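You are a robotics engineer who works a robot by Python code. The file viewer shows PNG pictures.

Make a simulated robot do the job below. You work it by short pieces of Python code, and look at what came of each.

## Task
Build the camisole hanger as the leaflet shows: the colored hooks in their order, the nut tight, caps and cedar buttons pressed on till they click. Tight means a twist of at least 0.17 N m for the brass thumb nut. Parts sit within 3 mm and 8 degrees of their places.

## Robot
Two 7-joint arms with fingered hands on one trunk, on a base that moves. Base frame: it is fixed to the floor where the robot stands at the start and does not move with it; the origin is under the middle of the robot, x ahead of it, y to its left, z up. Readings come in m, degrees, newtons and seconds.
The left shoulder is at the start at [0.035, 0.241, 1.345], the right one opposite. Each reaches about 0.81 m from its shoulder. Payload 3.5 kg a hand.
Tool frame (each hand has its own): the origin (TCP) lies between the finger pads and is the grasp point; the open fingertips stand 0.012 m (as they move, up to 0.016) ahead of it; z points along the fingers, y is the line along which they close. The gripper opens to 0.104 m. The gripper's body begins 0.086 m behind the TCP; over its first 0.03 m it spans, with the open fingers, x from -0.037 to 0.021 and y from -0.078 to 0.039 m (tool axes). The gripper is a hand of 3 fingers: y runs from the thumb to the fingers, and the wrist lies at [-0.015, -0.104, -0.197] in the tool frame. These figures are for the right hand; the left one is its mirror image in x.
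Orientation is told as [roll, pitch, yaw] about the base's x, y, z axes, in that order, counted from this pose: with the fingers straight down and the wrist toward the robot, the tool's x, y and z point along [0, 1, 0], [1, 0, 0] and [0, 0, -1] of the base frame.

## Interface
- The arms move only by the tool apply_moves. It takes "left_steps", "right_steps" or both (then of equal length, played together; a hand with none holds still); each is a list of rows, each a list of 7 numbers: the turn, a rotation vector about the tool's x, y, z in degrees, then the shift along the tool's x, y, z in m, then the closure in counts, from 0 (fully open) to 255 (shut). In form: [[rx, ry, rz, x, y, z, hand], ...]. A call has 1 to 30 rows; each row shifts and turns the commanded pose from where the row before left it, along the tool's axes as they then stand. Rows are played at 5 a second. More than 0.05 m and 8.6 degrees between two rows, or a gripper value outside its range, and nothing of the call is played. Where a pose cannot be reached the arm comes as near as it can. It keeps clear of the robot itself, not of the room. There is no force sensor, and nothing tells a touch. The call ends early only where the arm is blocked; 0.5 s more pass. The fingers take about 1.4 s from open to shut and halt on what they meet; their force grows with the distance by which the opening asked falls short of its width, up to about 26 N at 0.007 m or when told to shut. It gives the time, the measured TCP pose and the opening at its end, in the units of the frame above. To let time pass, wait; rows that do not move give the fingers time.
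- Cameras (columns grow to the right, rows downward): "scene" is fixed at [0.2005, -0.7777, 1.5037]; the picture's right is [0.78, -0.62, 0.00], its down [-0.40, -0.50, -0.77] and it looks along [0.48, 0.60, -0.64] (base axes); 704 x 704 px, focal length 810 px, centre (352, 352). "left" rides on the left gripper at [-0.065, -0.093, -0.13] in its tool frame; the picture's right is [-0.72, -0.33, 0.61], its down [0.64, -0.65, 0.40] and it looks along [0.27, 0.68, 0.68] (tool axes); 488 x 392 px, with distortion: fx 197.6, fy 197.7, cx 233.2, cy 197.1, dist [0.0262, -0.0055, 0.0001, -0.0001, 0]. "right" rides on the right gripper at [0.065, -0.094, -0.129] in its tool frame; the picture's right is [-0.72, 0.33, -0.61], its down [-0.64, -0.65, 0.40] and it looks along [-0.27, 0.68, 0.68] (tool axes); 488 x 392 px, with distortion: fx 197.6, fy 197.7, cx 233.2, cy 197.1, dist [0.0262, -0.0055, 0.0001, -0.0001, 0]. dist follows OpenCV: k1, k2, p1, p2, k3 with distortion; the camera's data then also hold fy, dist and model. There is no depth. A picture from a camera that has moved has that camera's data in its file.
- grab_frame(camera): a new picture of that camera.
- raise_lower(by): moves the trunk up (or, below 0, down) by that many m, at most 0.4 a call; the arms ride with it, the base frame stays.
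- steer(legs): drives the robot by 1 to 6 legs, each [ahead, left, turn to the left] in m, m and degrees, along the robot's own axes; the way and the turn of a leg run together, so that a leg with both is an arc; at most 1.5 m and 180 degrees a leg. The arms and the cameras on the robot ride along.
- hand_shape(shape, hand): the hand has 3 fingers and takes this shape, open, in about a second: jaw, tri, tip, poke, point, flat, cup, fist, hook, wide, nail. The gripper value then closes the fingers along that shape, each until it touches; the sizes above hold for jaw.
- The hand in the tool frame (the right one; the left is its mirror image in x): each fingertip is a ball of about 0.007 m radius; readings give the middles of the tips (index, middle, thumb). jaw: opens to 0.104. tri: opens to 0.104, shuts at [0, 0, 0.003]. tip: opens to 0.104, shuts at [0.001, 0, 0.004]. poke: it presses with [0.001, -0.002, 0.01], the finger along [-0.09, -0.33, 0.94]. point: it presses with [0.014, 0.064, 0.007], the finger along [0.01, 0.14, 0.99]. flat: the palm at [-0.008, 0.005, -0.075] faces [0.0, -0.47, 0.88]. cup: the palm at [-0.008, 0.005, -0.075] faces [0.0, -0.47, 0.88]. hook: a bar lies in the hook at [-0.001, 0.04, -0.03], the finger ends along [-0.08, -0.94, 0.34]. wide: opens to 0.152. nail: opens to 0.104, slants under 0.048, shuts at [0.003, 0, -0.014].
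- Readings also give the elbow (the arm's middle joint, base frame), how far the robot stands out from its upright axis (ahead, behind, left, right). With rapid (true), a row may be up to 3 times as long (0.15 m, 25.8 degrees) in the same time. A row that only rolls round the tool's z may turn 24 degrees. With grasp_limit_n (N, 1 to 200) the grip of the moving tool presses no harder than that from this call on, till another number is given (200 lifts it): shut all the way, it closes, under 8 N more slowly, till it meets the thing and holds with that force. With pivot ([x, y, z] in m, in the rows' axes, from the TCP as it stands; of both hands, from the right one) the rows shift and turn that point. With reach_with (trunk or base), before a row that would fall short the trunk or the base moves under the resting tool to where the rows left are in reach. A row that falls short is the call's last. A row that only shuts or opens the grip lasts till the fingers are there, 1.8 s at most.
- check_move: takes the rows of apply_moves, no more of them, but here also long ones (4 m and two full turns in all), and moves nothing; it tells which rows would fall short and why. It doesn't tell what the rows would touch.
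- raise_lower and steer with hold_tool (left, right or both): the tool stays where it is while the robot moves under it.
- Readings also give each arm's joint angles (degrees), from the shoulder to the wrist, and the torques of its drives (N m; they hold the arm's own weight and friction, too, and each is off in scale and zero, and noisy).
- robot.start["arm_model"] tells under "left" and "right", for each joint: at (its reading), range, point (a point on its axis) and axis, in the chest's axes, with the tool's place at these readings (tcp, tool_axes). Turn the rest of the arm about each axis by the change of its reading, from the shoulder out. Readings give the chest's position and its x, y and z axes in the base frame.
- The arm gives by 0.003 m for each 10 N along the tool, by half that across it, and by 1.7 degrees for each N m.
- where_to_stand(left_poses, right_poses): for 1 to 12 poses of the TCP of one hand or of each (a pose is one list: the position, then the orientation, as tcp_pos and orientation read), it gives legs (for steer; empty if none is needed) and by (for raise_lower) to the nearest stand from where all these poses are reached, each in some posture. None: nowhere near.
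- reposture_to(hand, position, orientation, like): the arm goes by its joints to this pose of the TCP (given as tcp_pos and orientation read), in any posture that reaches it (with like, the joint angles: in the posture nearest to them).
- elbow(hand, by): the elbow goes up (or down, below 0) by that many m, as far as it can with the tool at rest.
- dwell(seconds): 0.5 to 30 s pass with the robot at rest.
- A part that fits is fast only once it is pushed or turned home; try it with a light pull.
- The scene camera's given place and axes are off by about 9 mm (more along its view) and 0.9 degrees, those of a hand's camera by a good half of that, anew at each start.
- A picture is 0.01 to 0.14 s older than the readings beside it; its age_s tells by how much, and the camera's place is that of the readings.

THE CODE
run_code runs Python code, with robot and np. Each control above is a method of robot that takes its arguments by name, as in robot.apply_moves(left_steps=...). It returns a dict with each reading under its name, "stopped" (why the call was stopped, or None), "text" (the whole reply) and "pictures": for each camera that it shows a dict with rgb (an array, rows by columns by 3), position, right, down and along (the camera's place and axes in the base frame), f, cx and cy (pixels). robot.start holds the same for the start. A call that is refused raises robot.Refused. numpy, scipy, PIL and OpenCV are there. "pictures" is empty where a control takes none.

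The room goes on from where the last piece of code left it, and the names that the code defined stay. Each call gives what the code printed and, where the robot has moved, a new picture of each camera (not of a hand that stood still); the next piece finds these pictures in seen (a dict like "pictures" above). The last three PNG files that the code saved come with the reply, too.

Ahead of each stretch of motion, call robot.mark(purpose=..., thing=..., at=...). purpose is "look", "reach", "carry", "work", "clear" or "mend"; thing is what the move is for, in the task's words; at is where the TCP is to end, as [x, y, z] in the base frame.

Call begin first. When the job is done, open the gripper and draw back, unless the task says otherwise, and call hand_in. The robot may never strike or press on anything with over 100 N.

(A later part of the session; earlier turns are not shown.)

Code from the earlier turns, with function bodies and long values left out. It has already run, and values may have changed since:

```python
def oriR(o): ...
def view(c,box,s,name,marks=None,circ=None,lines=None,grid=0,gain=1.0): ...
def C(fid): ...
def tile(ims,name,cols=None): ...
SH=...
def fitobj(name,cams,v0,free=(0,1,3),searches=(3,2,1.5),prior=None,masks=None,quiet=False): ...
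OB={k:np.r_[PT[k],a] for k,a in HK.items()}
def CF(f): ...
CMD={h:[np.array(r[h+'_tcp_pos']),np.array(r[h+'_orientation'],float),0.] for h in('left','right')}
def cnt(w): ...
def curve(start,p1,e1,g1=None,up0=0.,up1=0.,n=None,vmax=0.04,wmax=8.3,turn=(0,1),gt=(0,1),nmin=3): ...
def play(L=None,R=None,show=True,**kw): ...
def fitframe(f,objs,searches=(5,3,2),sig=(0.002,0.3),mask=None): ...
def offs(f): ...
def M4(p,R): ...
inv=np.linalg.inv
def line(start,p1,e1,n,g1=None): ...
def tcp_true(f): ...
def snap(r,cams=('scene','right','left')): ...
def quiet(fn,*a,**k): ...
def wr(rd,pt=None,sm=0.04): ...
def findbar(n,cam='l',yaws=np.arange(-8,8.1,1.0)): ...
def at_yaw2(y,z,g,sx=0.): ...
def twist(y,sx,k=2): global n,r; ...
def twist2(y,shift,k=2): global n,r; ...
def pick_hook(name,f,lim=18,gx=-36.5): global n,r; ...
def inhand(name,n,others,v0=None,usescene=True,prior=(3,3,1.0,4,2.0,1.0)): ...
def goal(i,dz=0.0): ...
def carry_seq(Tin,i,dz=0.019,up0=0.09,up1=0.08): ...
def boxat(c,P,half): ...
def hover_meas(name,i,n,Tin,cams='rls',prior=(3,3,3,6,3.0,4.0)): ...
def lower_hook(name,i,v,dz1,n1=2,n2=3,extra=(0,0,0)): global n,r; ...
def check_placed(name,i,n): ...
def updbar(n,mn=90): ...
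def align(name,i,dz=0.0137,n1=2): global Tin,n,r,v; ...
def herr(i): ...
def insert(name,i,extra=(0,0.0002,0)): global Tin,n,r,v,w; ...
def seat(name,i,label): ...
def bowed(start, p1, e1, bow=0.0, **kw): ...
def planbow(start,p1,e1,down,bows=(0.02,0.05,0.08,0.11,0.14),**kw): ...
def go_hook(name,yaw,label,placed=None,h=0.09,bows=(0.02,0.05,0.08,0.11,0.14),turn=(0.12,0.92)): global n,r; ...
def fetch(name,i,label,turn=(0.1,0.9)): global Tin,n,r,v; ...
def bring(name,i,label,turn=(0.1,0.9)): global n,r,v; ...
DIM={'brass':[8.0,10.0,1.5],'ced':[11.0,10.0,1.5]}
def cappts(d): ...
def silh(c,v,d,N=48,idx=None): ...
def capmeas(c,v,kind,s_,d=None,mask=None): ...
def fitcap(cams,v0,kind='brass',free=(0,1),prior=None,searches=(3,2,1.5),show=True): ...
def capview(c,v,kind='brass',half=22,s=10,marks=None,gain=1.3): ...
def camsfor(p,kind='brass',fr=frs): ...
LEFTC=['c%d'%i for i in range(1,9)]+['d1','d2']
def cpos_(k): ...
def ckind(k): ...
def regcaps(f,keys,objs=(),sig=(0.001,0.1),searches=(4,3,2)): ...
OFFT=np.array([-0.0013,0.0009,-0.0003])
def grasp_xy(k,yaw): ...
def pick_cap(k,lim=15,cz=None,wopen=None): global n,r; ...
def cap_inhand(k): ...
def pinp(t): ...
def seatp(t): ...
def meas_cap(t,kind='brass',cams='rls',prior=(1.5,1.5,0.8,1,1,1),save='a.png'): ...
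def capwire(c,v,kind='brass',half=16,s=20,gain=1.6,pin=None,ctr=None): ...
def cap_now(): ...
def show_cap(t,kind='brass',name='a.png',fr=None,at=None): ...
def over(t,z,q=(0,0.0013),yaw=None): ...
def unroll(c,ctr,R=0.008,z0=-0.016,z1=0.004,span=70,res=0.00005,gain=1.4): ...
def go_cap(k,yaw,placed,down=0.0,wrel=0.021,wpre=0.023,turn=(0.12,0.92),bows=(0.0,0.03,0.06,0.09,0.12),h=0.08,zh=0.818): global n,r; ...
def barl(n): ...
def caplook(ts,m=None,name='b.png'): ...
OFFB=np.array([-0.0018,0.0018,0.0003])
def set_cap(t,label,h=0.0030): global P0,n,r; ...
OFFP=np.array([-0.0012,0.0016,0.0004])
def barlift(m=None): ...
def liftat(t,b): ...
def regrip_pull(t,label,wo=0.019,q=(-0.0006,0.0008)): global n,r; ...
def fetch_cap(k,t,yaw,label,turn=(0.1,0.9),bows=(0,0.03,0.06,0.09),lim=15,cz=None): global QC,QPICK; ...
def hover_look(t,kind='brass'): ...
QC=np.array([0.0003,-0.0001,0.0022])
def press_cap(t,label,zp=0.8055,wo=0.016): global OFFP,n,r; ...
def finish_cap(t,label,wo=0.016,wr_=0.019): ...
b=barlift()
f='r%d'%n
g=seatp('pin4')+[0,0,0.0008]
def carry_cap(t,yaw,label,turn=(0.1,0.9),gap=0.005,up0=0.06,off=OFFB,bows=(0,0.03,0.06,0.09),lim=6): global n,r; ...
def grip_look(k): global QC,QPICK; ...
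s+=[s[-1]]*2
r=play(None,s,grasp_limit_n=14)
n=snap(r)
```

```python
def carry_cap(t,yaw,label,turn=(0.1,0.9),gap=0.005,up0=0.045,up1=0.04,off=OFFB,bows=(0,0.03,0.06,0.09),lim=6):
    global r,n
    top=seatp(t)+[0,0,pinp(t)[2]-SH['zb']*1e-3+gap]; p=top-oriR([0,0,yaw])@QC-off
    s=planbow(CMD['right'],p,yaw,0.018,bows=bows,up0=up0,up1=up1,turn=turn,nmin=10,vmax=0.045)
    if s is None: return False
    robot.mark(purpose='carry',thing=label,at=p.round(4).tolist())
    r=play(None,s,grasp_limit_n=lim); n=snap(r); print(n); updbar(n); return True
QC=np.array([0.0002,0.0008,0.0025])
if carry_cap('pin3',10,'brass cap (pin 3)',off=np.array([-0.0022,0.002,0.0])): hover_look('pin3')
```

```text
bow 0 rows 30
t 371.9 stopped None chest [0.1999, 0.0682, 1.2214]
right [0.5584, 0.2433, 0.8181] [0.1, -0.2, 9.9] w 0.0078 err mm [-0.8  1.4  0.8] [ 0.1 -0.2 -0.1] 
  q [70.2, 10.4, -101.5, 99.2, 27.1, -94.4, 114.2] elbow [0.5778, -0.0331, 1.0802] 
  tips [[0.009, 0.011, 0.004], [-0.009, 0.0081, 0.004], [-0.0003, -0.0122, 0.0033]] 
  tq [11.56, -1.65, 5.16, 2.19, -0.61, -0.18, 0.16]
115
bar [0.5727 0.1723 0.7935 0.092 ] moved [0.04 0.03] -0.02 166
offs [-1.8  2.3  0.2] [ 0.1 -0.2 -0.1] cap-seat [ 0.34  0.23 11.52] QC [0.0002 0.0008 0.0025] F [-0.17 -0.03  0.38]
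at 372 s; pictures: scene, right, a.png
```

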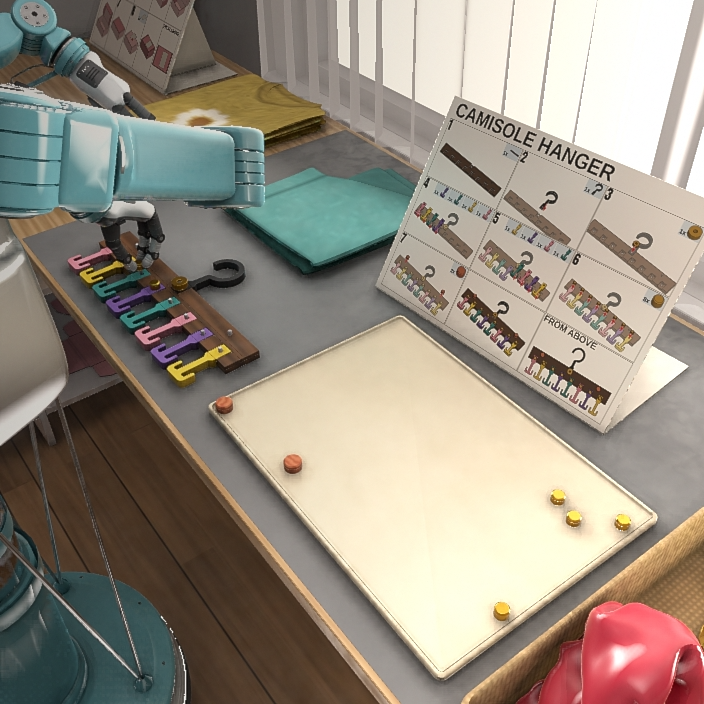

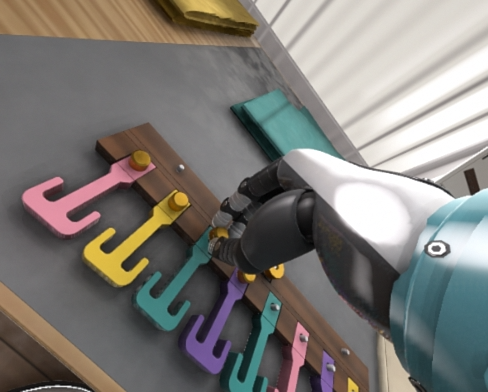

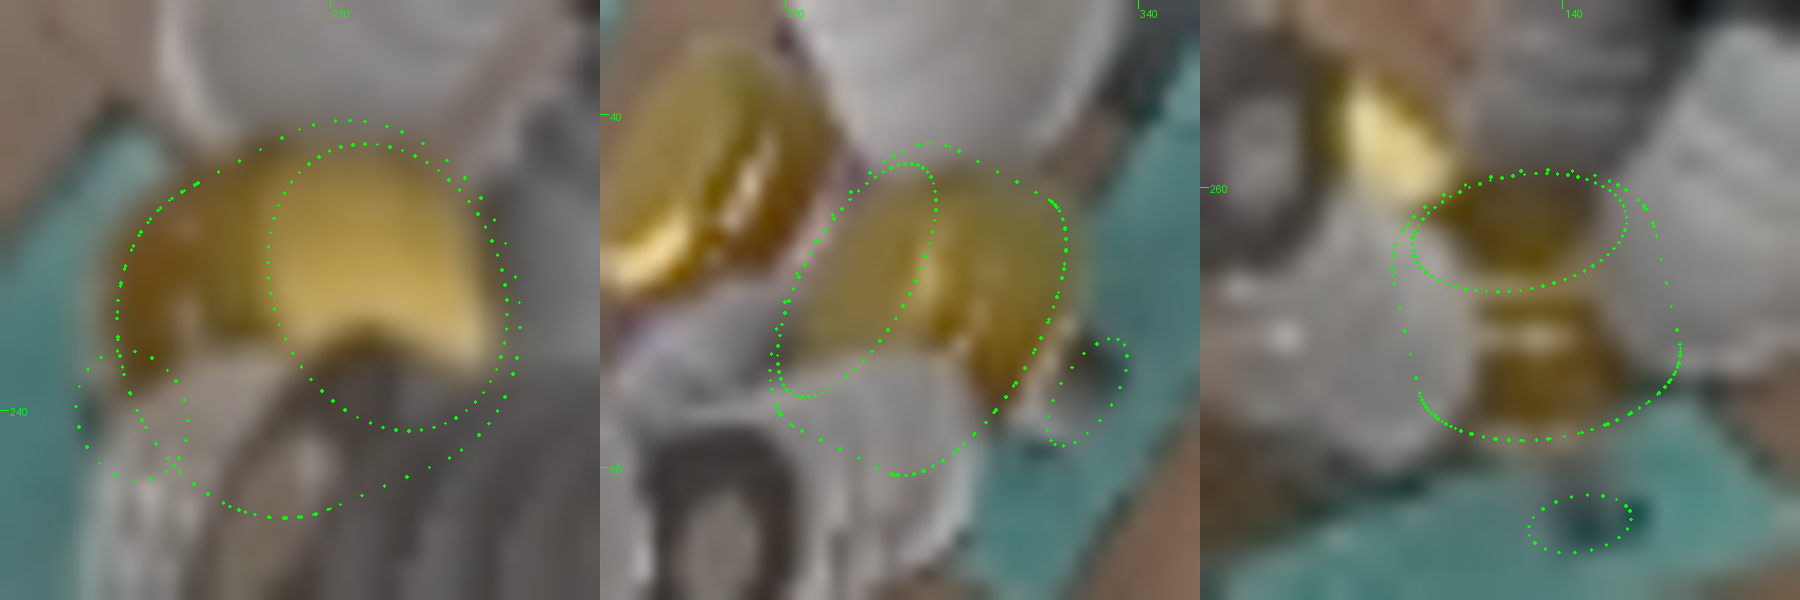

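```python
QC=np.array([0.0007,0.0008,0.0030])
def regrip_pull(t,label,wo=0.019,q=(0.0,0.0005)):
    global r,n
    E=CMD['right'][1].copy()
    robot.mark(purpose='work',thing=label+', light pull',at=over(t,0.8095).round(4).tolist())
    s=line(CMD['right'],over(t,0.8185,q),E,2); s+=[[s[-1][0],E,cnt(wo)]]
    s+=line(s[-1],over(t,0.8066,q),E,2); s+=[[s[-1][0],E,255]]; s+=line(s[-1],over(t,0.8095,q),E,2)
    r=play(None,s,show=False,grasp_limit_n=12); n=snap(r); print(n,'pull F',wr(r)[0][:3],'tips',r['right_fingertips'],'bar lifted at the pin, mm',liftat(t,barlift()).round(2))
finish_cap('pin3','brass cap (pin 3)')
g=seatp('pin3')+[0,0,0.0008]
tile([capwire(C('l%d'%m),g,half=15,s=20) for m in (n-2,n-1,n)],'a.png',3)
```

```text
err [ 0.25  0.73 11.02]
bar [0.5727 0.1723 0.7935 0.0888] moved [-0.   -0.01] -0.0 151
116 cap-seat [ 0.1  -0.58  3.5 ] F [ 0.22 -0.2   0.64] w 0.0078
bar [0.5725 0.1723 0.7935 0.0918] moved [-0.21  0.08] 0.0 163
117 press: tcp-seat [ 0.7  1.  10.8] F [ 2.52  0.46 21.13] [[0.0088, 0.0006, 0.0046], [-0.0095, 0.0, 0.0017], [-0.0003, -0.0064, 0.0038]]
118 pull F [-0.21  0.06  0.11] tips [[0.0097, 0.01, 0.004], [-0.0083, 0.0111, 0.0034], [-0.0004, -0.0109, 0.0022]] bar lifted at the pin, mm [-0.09 -0.81  0.61]
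at 380 s; pictures: scene, right, a.png
```

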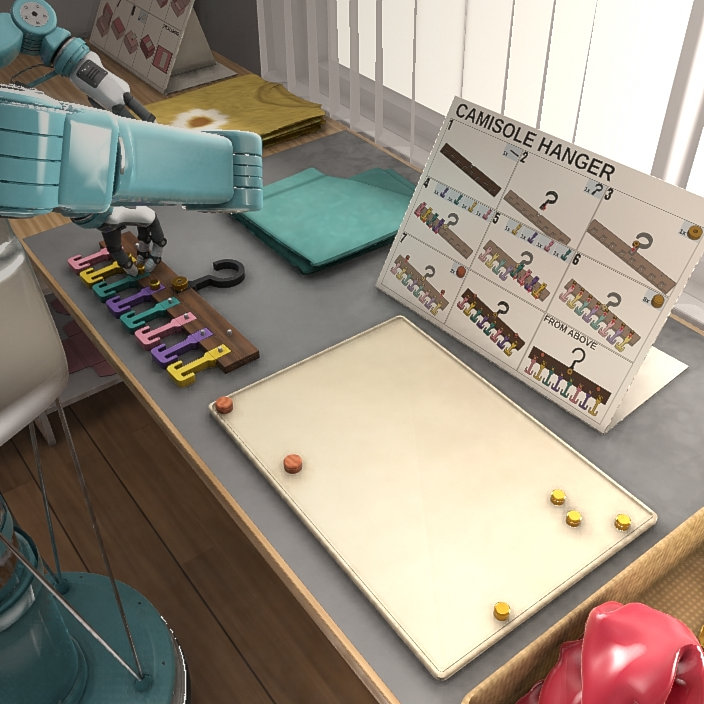

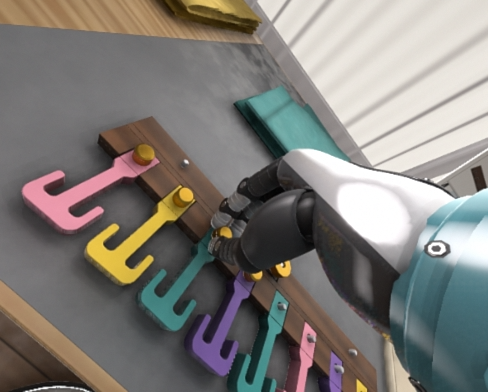

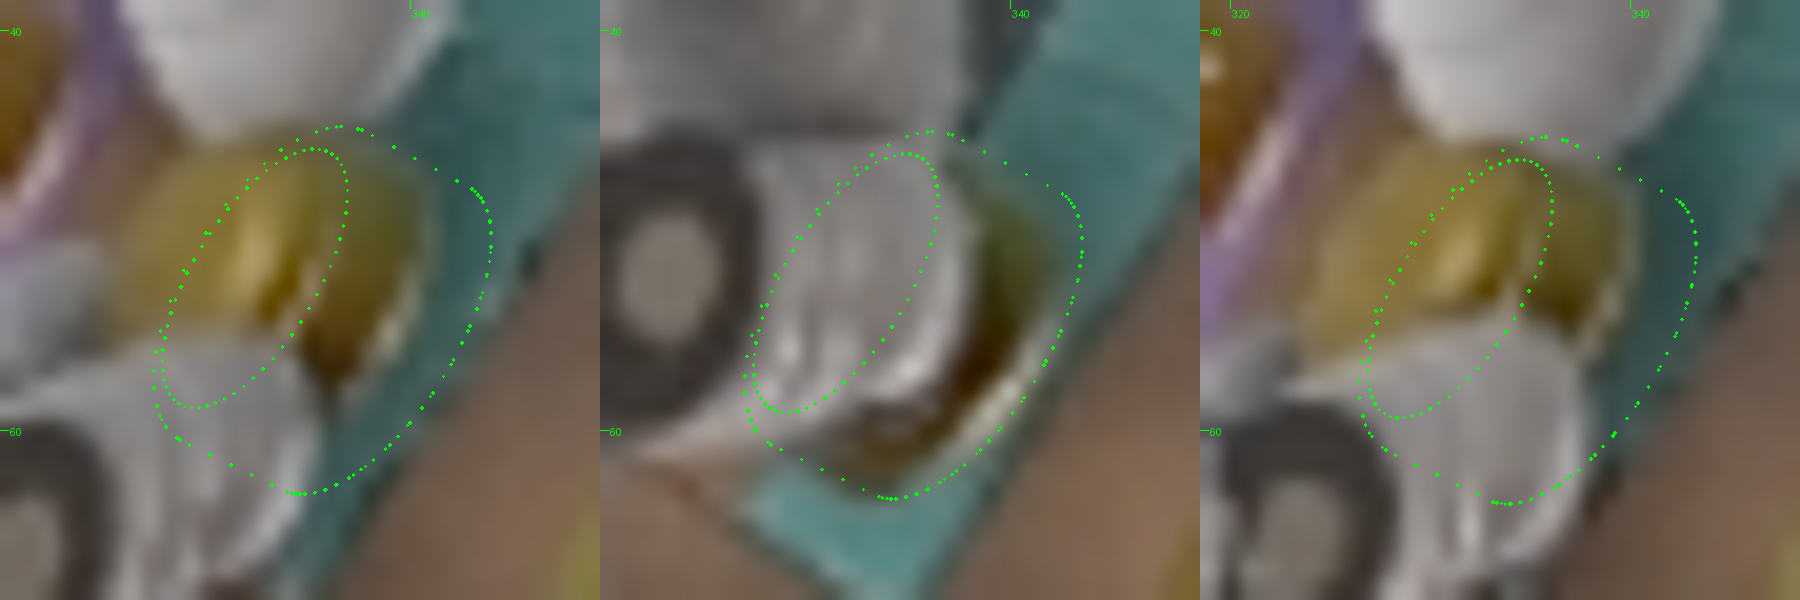

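```python
ims=[];ims2=[]
for m,t in ((99,'pin1'),(100,'pin1'),(92,'pin2'),(110,'pin4'),(117,'pin3'),(118,'pin3')):
    keep=OB['bar'].copy(); OB['bar']=quiet(fitobj,'bar',[C('s%d'%m)],keep)
    quiet(fitframe,'l%d'%m,['bar'],sig=(0.001,0.1),searches=(4,3,2,1.5))
    ims.append(unroll(CF('l%d'%m),seatp(t))); ims2.append(unroll(C('s%d'%m),seatp(t))); OB['bar']=keep
tile(ims+ims2,'a.png',6)
tile([view(C('l%d'%m),(300,20,440,150),6,None,grid=20,gain=1.3) for m in (117,118)],'b.png')
for m in (116,117,118): print(barlift(m).round(4))
```

```text
[ 0.5727  0.1713  0.7942 -0.0151 -0.0328  0.3436]
[ 0.5728  0.1718  0.7937 -0.018  -0.0721 -0.1486]
[ 0.5724  0.1715  0.7941  0.0888 -0.0498  0.1824]
at 380 s; pictures: a.png, b.png
```

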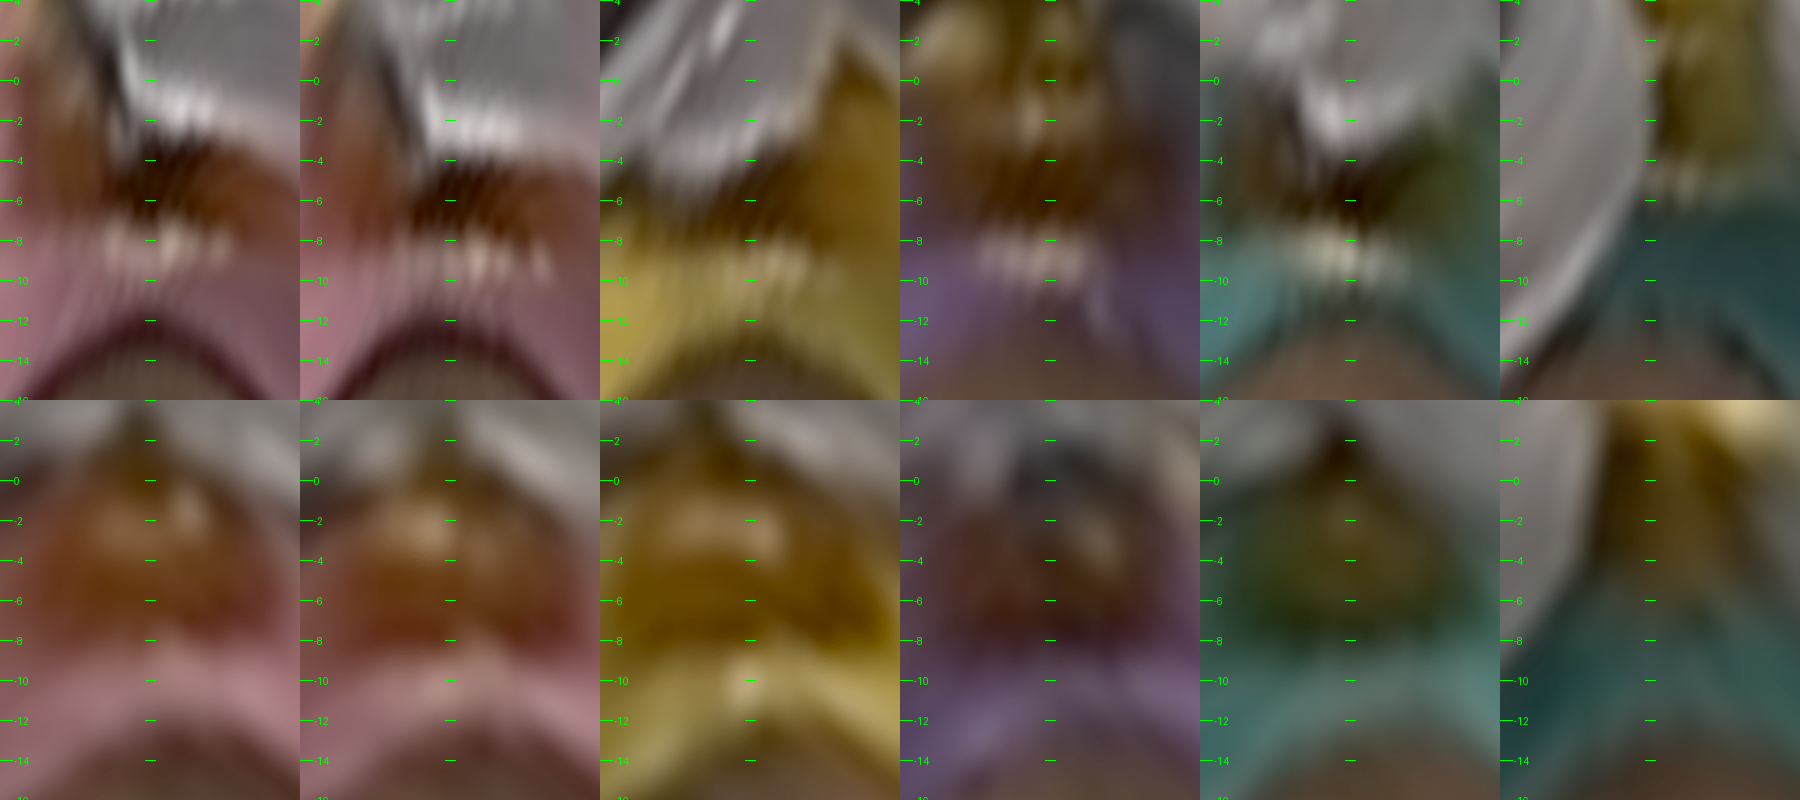

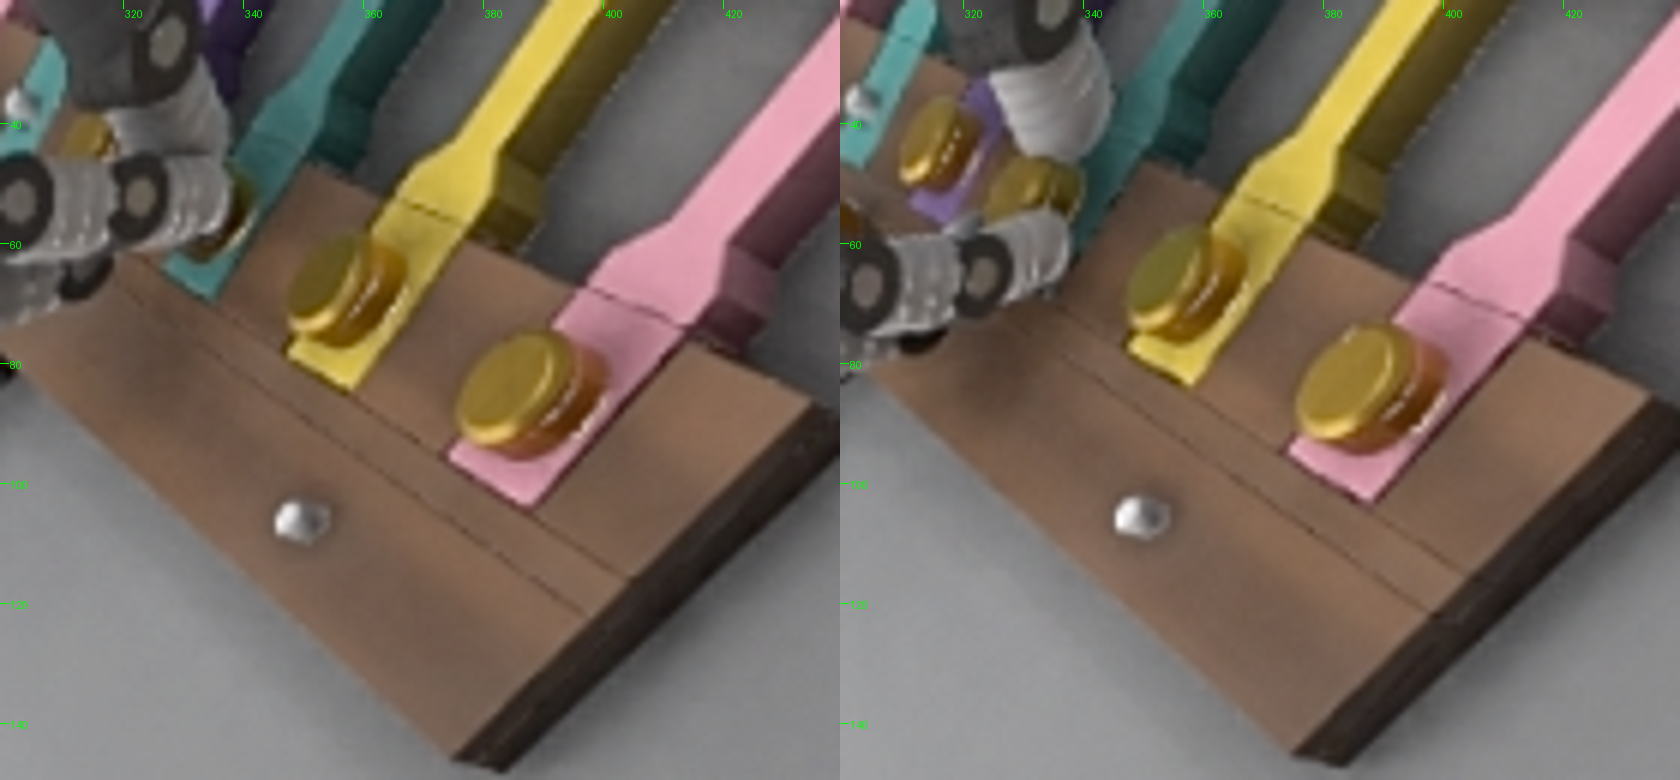

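```python
updbar(n); quiet(fitframe,'r%d'%n,['bar'],sig=(0.0012,0.12),searches=(4,3,2,1.5))
T=M4(*tcp_true('r%d'%n)); qq=(inv(T)@np.r_[seatp('pin3')+[0,0,0.0042],1])[:3]; print('cap in tool if on the pin axis',qq*1e3)
robot.mark(purpose='mend',thing='brass cap (pin 3)',at=(CMD['right'][0]+[0,0,0.007]).round(4).tolist())
E=CMD['right'][1].copy(); s=line(CMD['right'],CMD['right'][0]+[0,0,0.0075],E,2)
r=play(None,s,grasp_limit_n=6); n=snap(r); updbar(n)
QC=np.array([0.5*qq[0],0.5*qq[1]+0.0003,0.0026]); hover_look('pin3')
```

```text
bar [0.5727 0.1724 0.7935 0.0983] moved [0.17 0.08] 0.01 151
cap in tool if on the pin axis [-0.11391094  1.0077414   0.75902298]
t 381.0 stopped None chest [0.201, 0.0685, 1.2207]
right [0.5586, 0.2426, 0.8167] [0.2, -0.2, 10.0] w 0.0064 err mm [0. 0. 0.] [ 0.2 -0.2  0. ] 
  q [69.9, 10.4, -101.3, 99.0, 26.7, -94.3, 114.0] elbow [0.5799, -0.0337, 1.0784] 
  tips [[0.0094, 0.0086, 0.0042], [-0.0083, 0.0111, 0.0034], [-0.0004, -0.0109, 0.0022]] 
  tq [12.41, -1.18, 5.52, 2.42, -0.49, -0.18, 0.07]
bar [0.5727 0.1725 0.7935 0.0865] moved [0.04 0.03] -0.01 157
offs [-1.1  1.4 -0.1] [ 0.2 -0.2 -0. ] cap-seat [ 0.46 -0.41 10.48] QC [-0.0001  0.0008  0.0026] F [-0.86 -0.52 -1.04]
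at 381 s; pictures: scene, right, a.png
```

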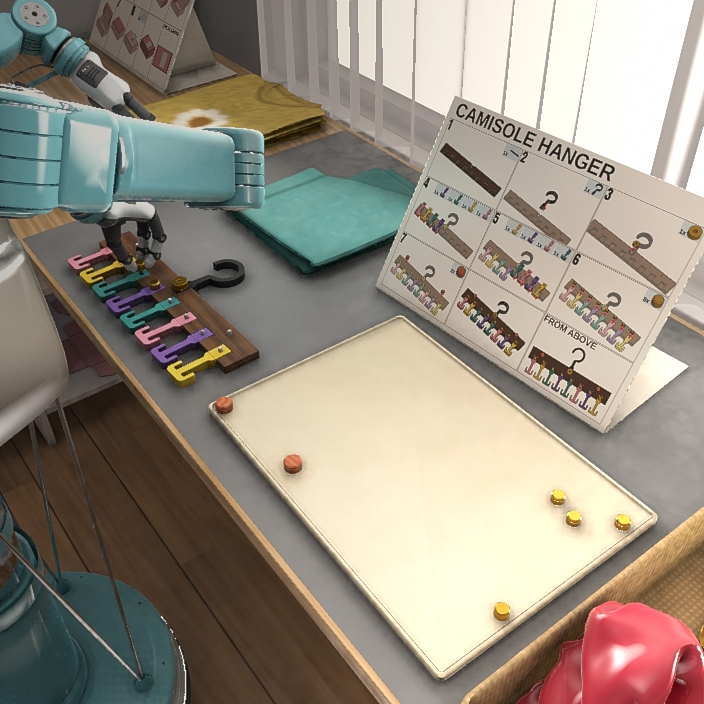

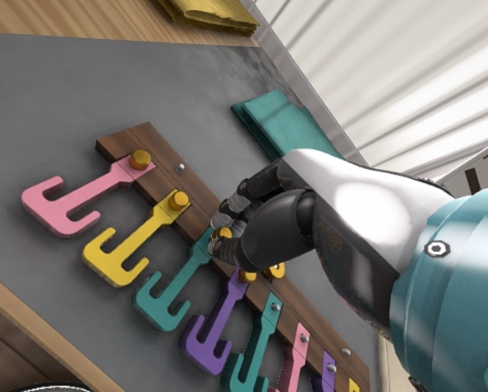

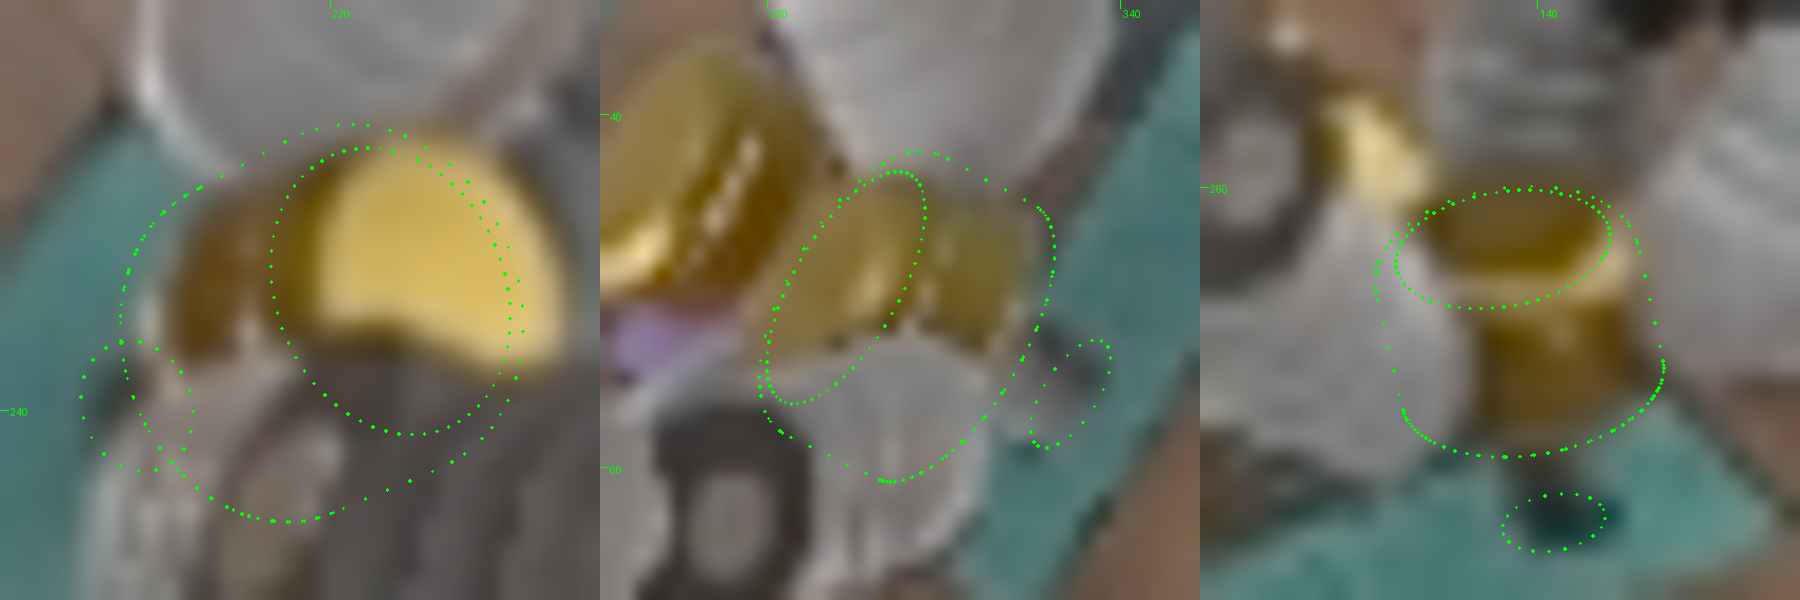

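```python
QC=np.array([-0.0008,0.0011,0.0011])
e=set_cap('pin3','brass cap (pin 3)',h=0.0035)
if e[2]<0.005:
    d,F=press_cap('pin3','brass cap (pin 3)',zp=0.8015)
    caplook(['pin3','pin4'])
    g=seatp('pin3')+[0,0,0.0008]
    tile([capwire(c,g,half=15,s=20) for c in (CF('r%d'%n),CF('l%d'%n),C('s%d'%n))],'a.png',3)
```

```text
err [ 0.88 -1.09 11.98]
bar [0.5727 0.1724 0.7935 0.0817] moved [-0.02 -0.09] -0.0 152
120 cap-seat [-0.26  0.27  2.9 ] F [ 0.37 -0.12  0.82] w 0.0059
bar [0.5727 0.1723 0.7935 0.0674] moved [ 0.01 -0.02] -0.01 165
121 press: tcp-seat [-1.   1.1 11.7] F [ 3.68  2.62 30.76] [[0.0094, 0.002, 0.0045], [-0.0107, 0.0025, 0.0025], [-0.0007, -0.0041, 0.003]]
at 386 s; pictures: scene, right, b.png, a.png
```

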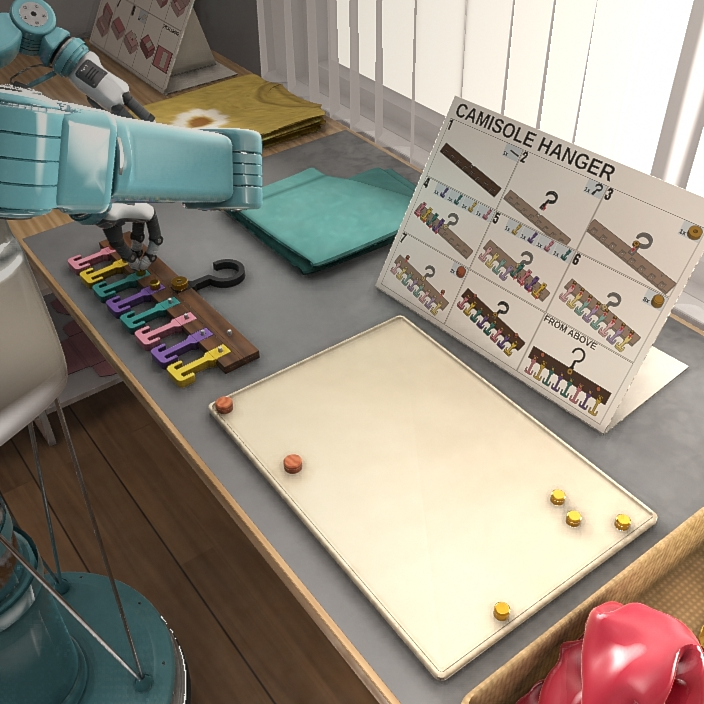

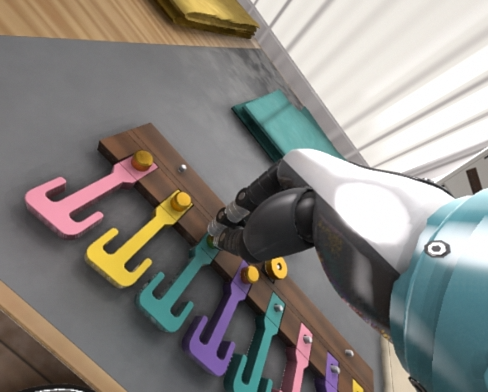

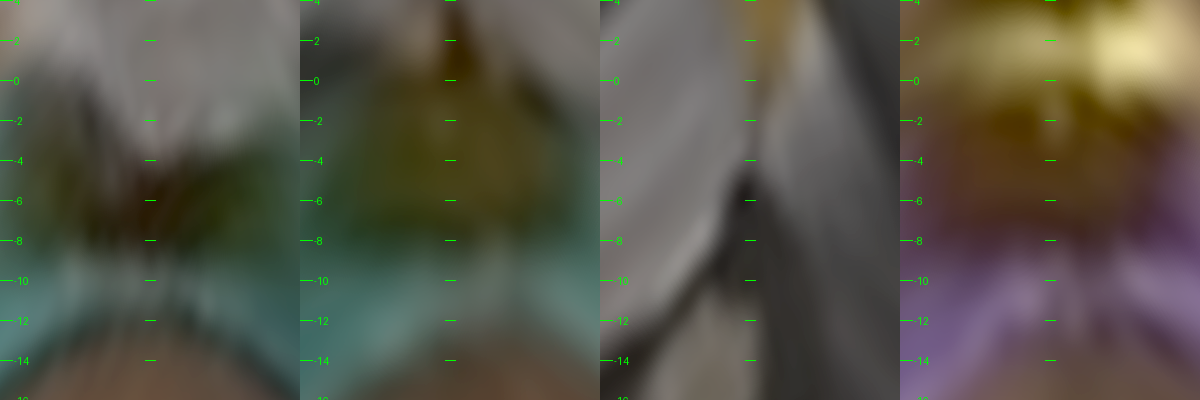

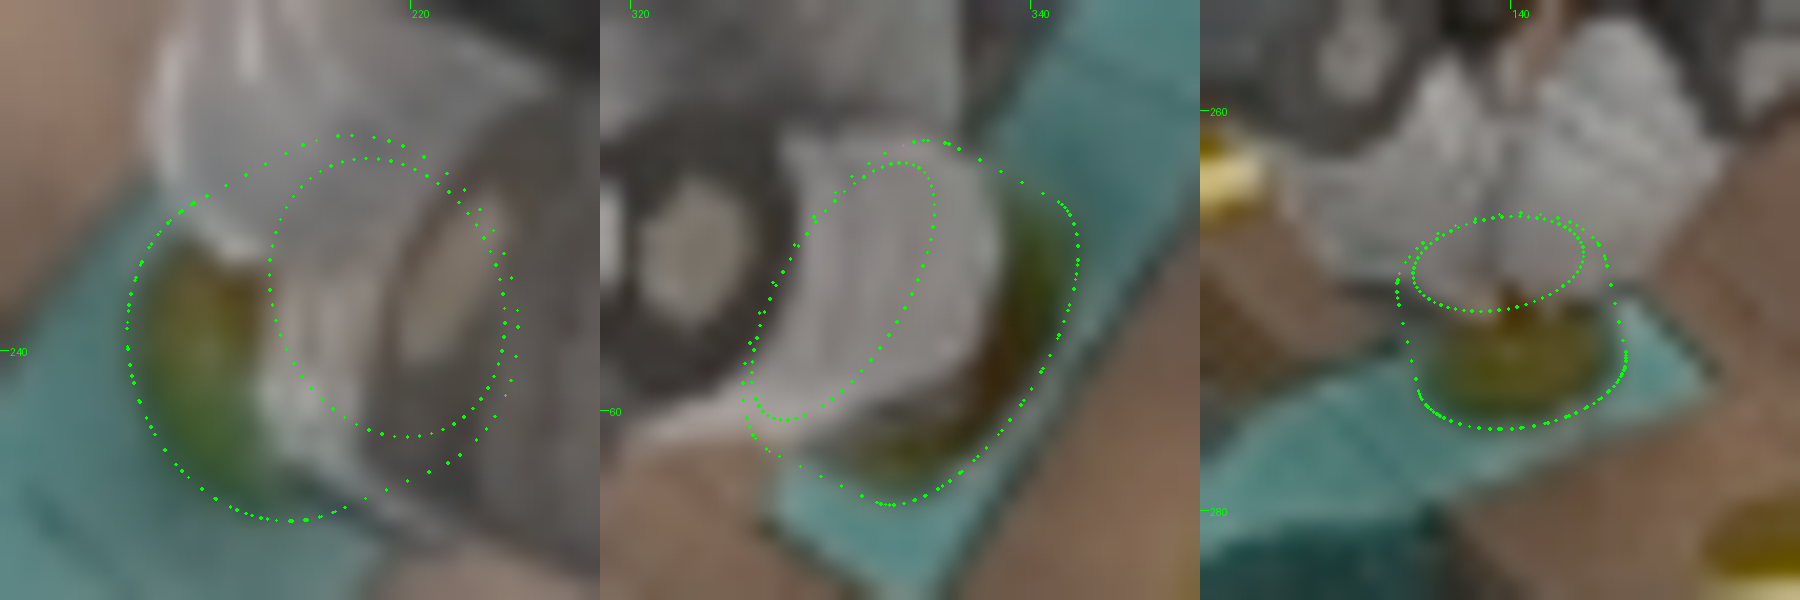

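```python
def regrip_pull(t,label,wo=0.019,q=(0.0,0.0005),lift=0.0030,kind='brass'):
    global r,n
    E=CMD['right'][1].copy()
    robot.mark(purpose='work',thing=label+', light pull',at=over(t,0.8095).round(4).tolist())
    s=line(CMD['right'],over(t,0.8190,q),E,2); s+=[[s[-1][0],E,cnt(wo)]]
    r=play(None,s,show=False,grasp_limit_n=12); n=snap(r); quiet(updbar,n)
    for c_ in 'rl': quiet(fitframe,c_+str(n),['bar'],sig=(0.0012,0.12),searches=(4,3,2,1.5))
    o=offs('r%d'%n)[0]; g=seatp(t); R=DIM[kind][0]*1e-3
    ims=[unroll(CF('l%d'%n),g,R),unroll(CF('r%d'%n),g,R),unroll(C('s%d'%n),g,R)]
    p=over(t,0.8063,q)+OFFP-(0.5*o+0.5*OFFP)
    s=line(CMD['right'],p,E,2); s+=[[s[-1][0],E,255]]; s+=line(s[-1],p+[0,0,lift],E,2)
    r=play(None,s,show=False); n=snap(r); b=barlift(); L=liftat(t,b)
    print(n,'pull F',wr(r)[0][:3],'tips',r['right_fingertips'],'bar lifted at the pin, mm',L.round(2),'tcp',r['right_tcp_pos'])
    ims+=[unroll(C('l%d'%n),g,R),unroll(C('r%d'%n),g,R),unroll(C('s%d'%n),g,R)]; tile(ims,'b.png',6)
    g=g+[0,0,0.0008]; k=DIM[kind][0]/8
    tile([capwire(C(c+str(m)),g,kind,half=int(h*k),s=225/int(h*k)) for c,h in (('l',18),('s',15)) for m in (n-1,n)],'a.png',4)
    return L
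regrip_pull('pin3','brass cap (pin 3)')
```

```text
123 pull F [-1.19 -0.85 -4.26] tips [[0.0078, 0.0097, 0.0045], [-0.009, 0.0102, 0.0042], [0.0003, -0.0122, 0.0027]] bar lifted at the pin, mm [ 0.44 -1.28  0.83] tcp [0.5556, 0.2441, 0.8077]
at 389 s; pictures: scene, right, b.png, a.png
```

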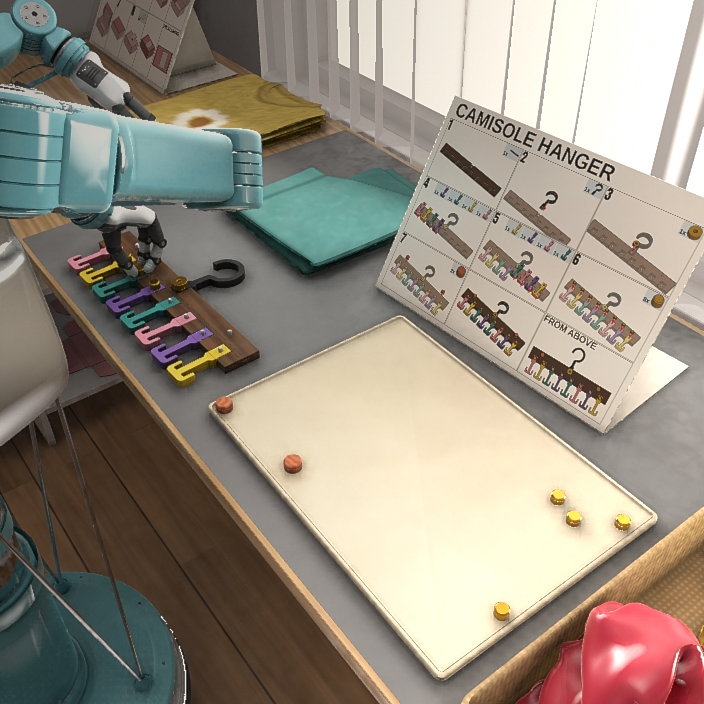

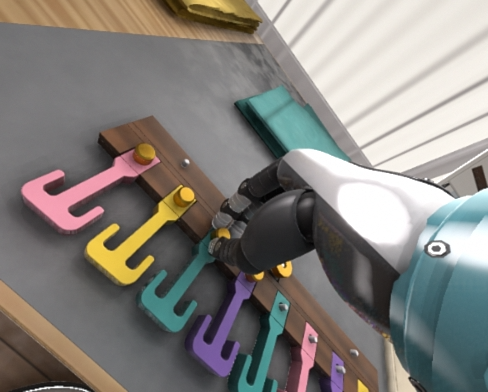

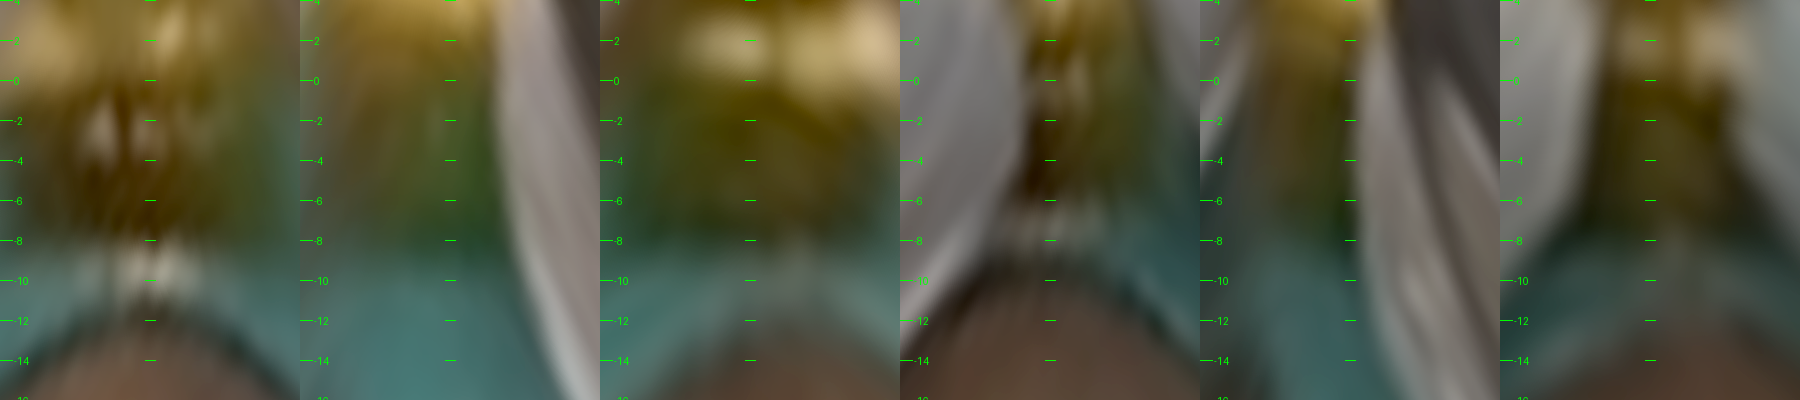

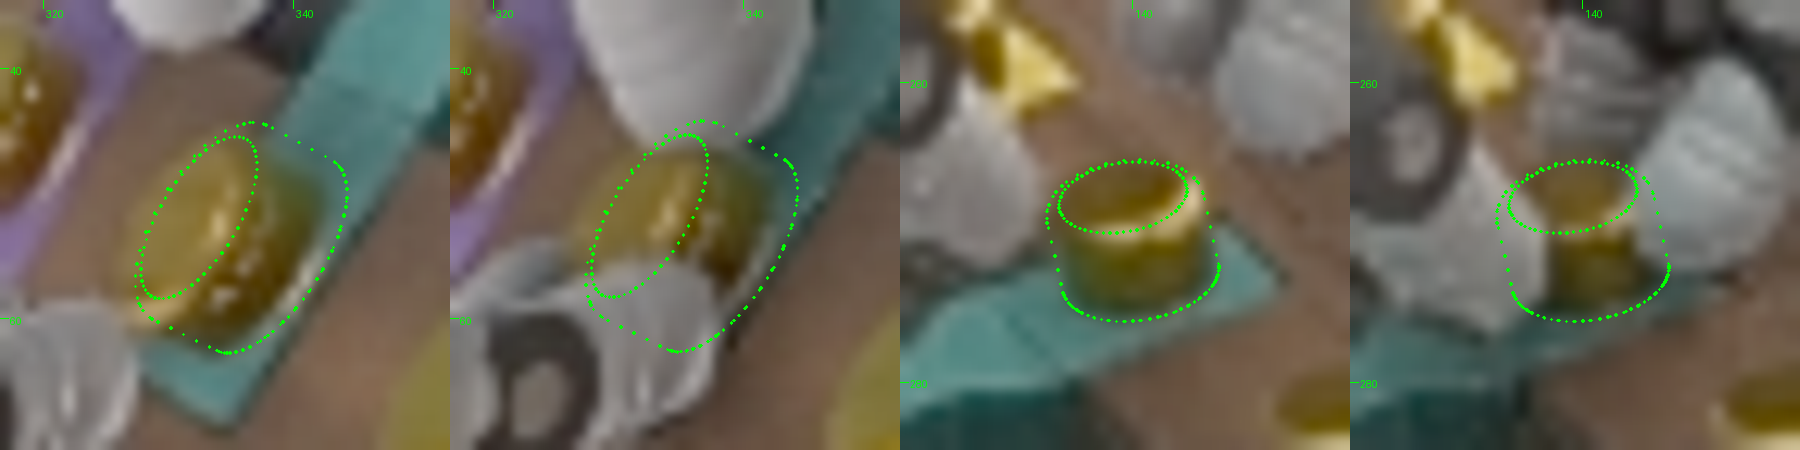

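```python
E=CMD['right'][1].copy(); p=CMD['right'][0]-[0,0,0.0025]
robot.mark(purpose='clear',thing='brass cap (pin 3)',at=(p+[0,0,0.016]).round(4).tolist())
r=play(None,[[p,E,255],[p,E,cnt(0.019)]],show=False)
n=snap(r); updbar(n)
tg=over('pin4',0.8062,(0,0.0005),yaw=35)
s=curve(CMD['right'],tg,35,up0=0.032,up1=0.032,n=9,turn=(0.2,0.8)); print(np.array([x[0] for x in s]).round(4))
E=s[-1][1]; s+=[[tg,E,255]]; 
robot.mark(purpose='work',thing='brass cap (pin 4), light pull',at=(tg+[0,0,0.003]).round(4).tolist())
r=play(None,s,show=False,grasp_limit_n=12); n=snap(r); updbar(n); print(r['right_fingertips'],r['right_tcp_pos'])
r=play(None,line(CMD['right'],tg+[0,0,0.0032],E,2),show=False); n=snap(r)
print(n,'pull F',wr(r)[0][:3],'tips',r['right_fingertips'],'bar lifted at the pin, mm',liftat('pin4',barlift()).round(2),'tcp',r['right_tcp_pos'])
g=seatp('pin4')+[0,0,0.0008]
tile([capwire(C(c+str(m)),g,half=h,s=225/h) for c,h in (('l',18),('s',15)) for m in (n-1,n)],'a.png',4)
```

```text
bar [0.5726 0.1721 0.7935 0.1165] moved [-0.06 -0.37] 0.03 157
[[0.5587 0.2425 0.8122]
 [0.5587 0.2397 0.8195]
 [0.5586 0.2334 0.8261]
 [0.5586 0.224  0.8298]
 [0.5586 0.2133 0.8297]
 [0.5586 0.2039 0.8256]
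 [0.5586 0.1976 0.8188]
 [0.5586 0.1948 0.8114]
 [0.5586 0.1942 0.8059]]
bar [0.5729 0.1722 0.7935 0.063 ] moved [0.3  0.15] -0.05 132
[[0.0088, 0.0117, 0.004], [-0.0082, 0.0106, 0.0035], [0.0008, -0.0109, 0.0034]] [0.5564, 0.1949, 0.8061]
126 pull F [-0.46  0.09 -3.17] tips [[0.0088, 0.0117, 0.004], [-0.0082, 0.0106, 0.0035], [0.0008, -0.0109, 0.0034]] bar lifted at the pin, mm [ 1.04 -0.38  0.82] tcp [0.557, 0.1968, 0.8075]
at 395 s; pictures: scene, right, a.png
```

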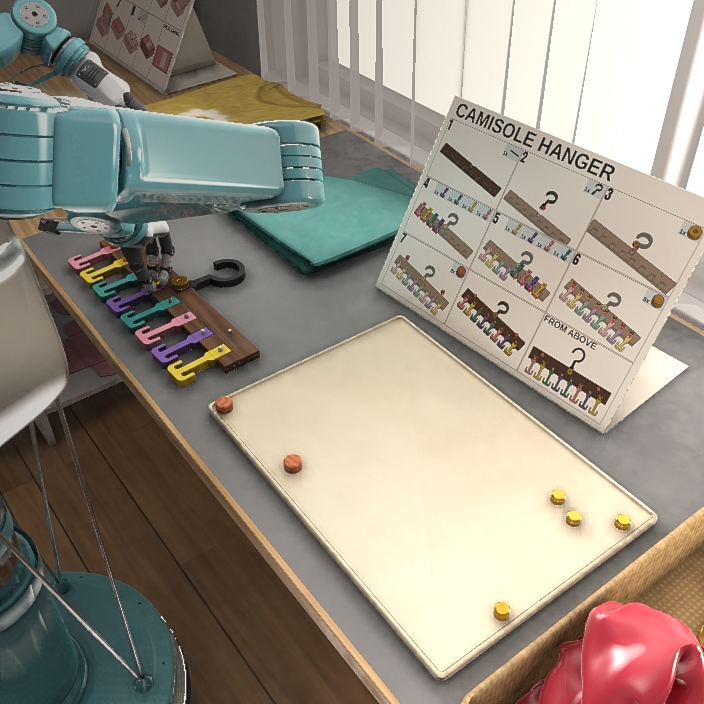

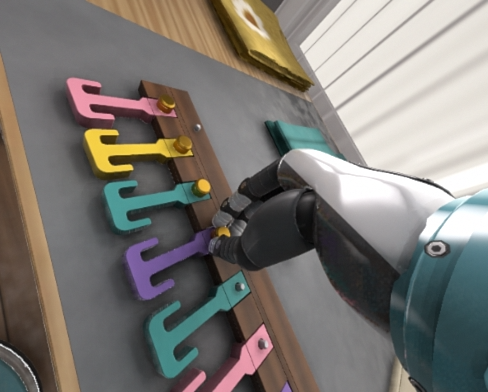

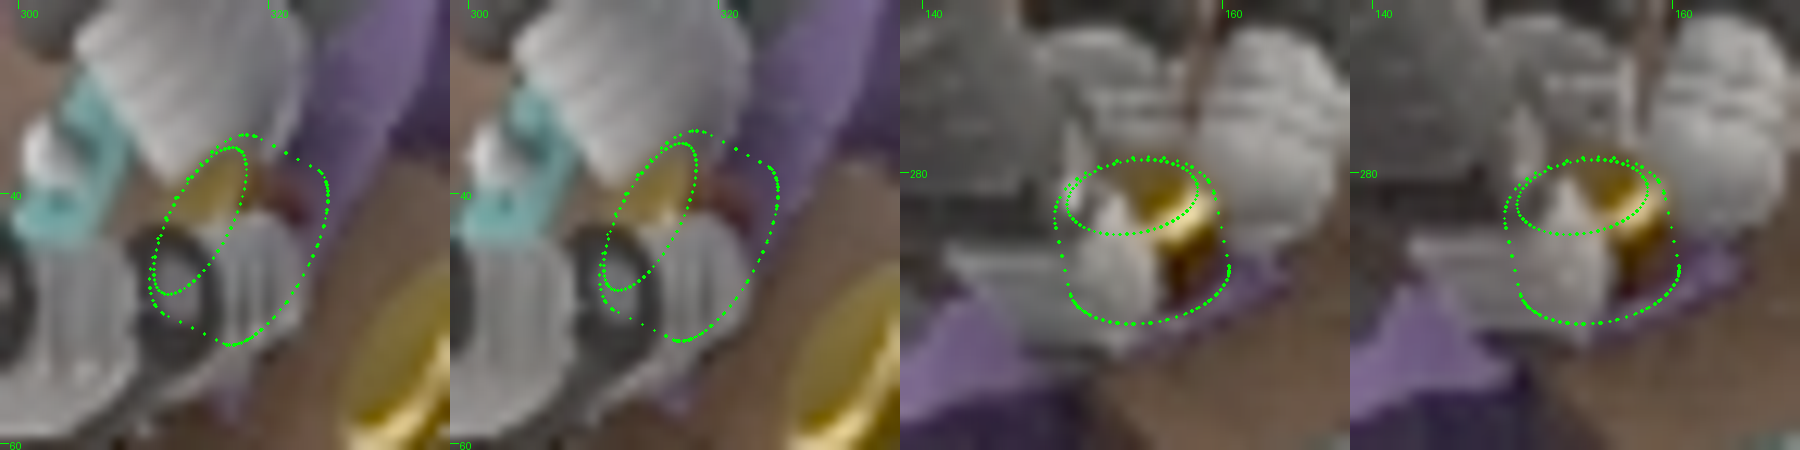

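```python
CZ=0.8001
def pick_cap(k,lim=14,cz=None,ease_=0.0006):
    global r,n
    o=offs('r%d'%n); yaw=CMD['right'][1][2]
    tgt=np.r_[grasp_xy(k,yaw),CZ if cz is None else cz]-(0.7*o[0]+0.3*OFFT)
    robot.mark(purpose='reach',thing='brass cap' if k[0]=='c' else 'cedar button',at=tgt.round(4).tolist())
    s=curve(CMD['right'],tgt,CMD['right'][1],up1=0.008,nmin=3); E=s[-1][1]; s+=[[tgt,E,255]]
    if ease_: s+=[[tgt+[0,0,ease_],E,255]]
    r=play(None,s,grasp_limit_n=lim); n=snap(r); print(n,'wrench',wr(r)[0]); LEFTC.remove(k)
if go_cap('c5',0,'brass cap (pin 4)',down=0.0028,wrel=0.019):
    caplook(['pin2','pin3','pin4'],name='c.png')
    o=offs('r%d'%n)[0]
    if np.linalg.norm(o-OFFT)<0.003:
        pick_cap('c5'); qz,tp=grip_look('c5')
```

```text
bow 0.0 rows 30
t 402.8 stopped None chest [0.1995, 0.0687, 1.2213]
right [0.7228, -0.4557, 0.8168] [0.2, -0.1, -0.2] w 0.0195 err mm [-2.5  1.2 -1.5] [ 0.2 -0.1 -0.2] 
  q [41.7, 99.7, -97.4, 77.7, 47.4, 8.3, 66.6] elbow [0.4591, -0.4102, 1.2344] 
  tips [[0.0088, 0.0177, 0.0034], [-0.0092, 0.018, 0.0039], [-0.0002, -0.0197, 0.0028]] 
  tq [2.29, 10.74, 3.07, -1.82, 0.18, 0.36, 0.08]
127
bar [ 0.5737  0.1729  0.7935 -0.0434] moved [0.76 0.65] -0.11 209
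r127 reg on ['c5'] world mm [0.39 0.18 0.74] n 46 offs [-2.   1.3 -0.6] [ 0.22 -0.08 -0.18]
t 404.6 stopped None chest [0.1995, 0.0688, 1.2212]
right [0.7235, -0.4553, 0.8001] [0.1, 0.0, -0.2] w 0.0057 err mm [-2.2  1.8 -1.1] [ 0.1 -0.  -0.2] 
  q [45.7, 96.9, -102.6, 75.0, 52.7, 9.1, 61.5] elbow [0.4614, -0.4068, 1.219] 
  tips [[0.0094, 0.0092, 0.0042], [-0.0078, 0.01, 0.0043], [0.0004, -0.0133, 0.0038]] 
  tq [2.27, 9.77, 3.01, -2.01, 0.17, 0.51, 0.08]
128 wrench [ 0.08  0.38  2.06  0.01 -0.01  0.05]
r128 reg on [] world mm [0. 0. 0.] n 0 offs [-2.1  1.6 -0.9] [ 0.12  0.02 -0.25]
tcp over cap top mm 2.12 tips y [ 0.0092  0.01   -0.0133]
at 405 s; pictures: scene, right, c.png, b.png
```

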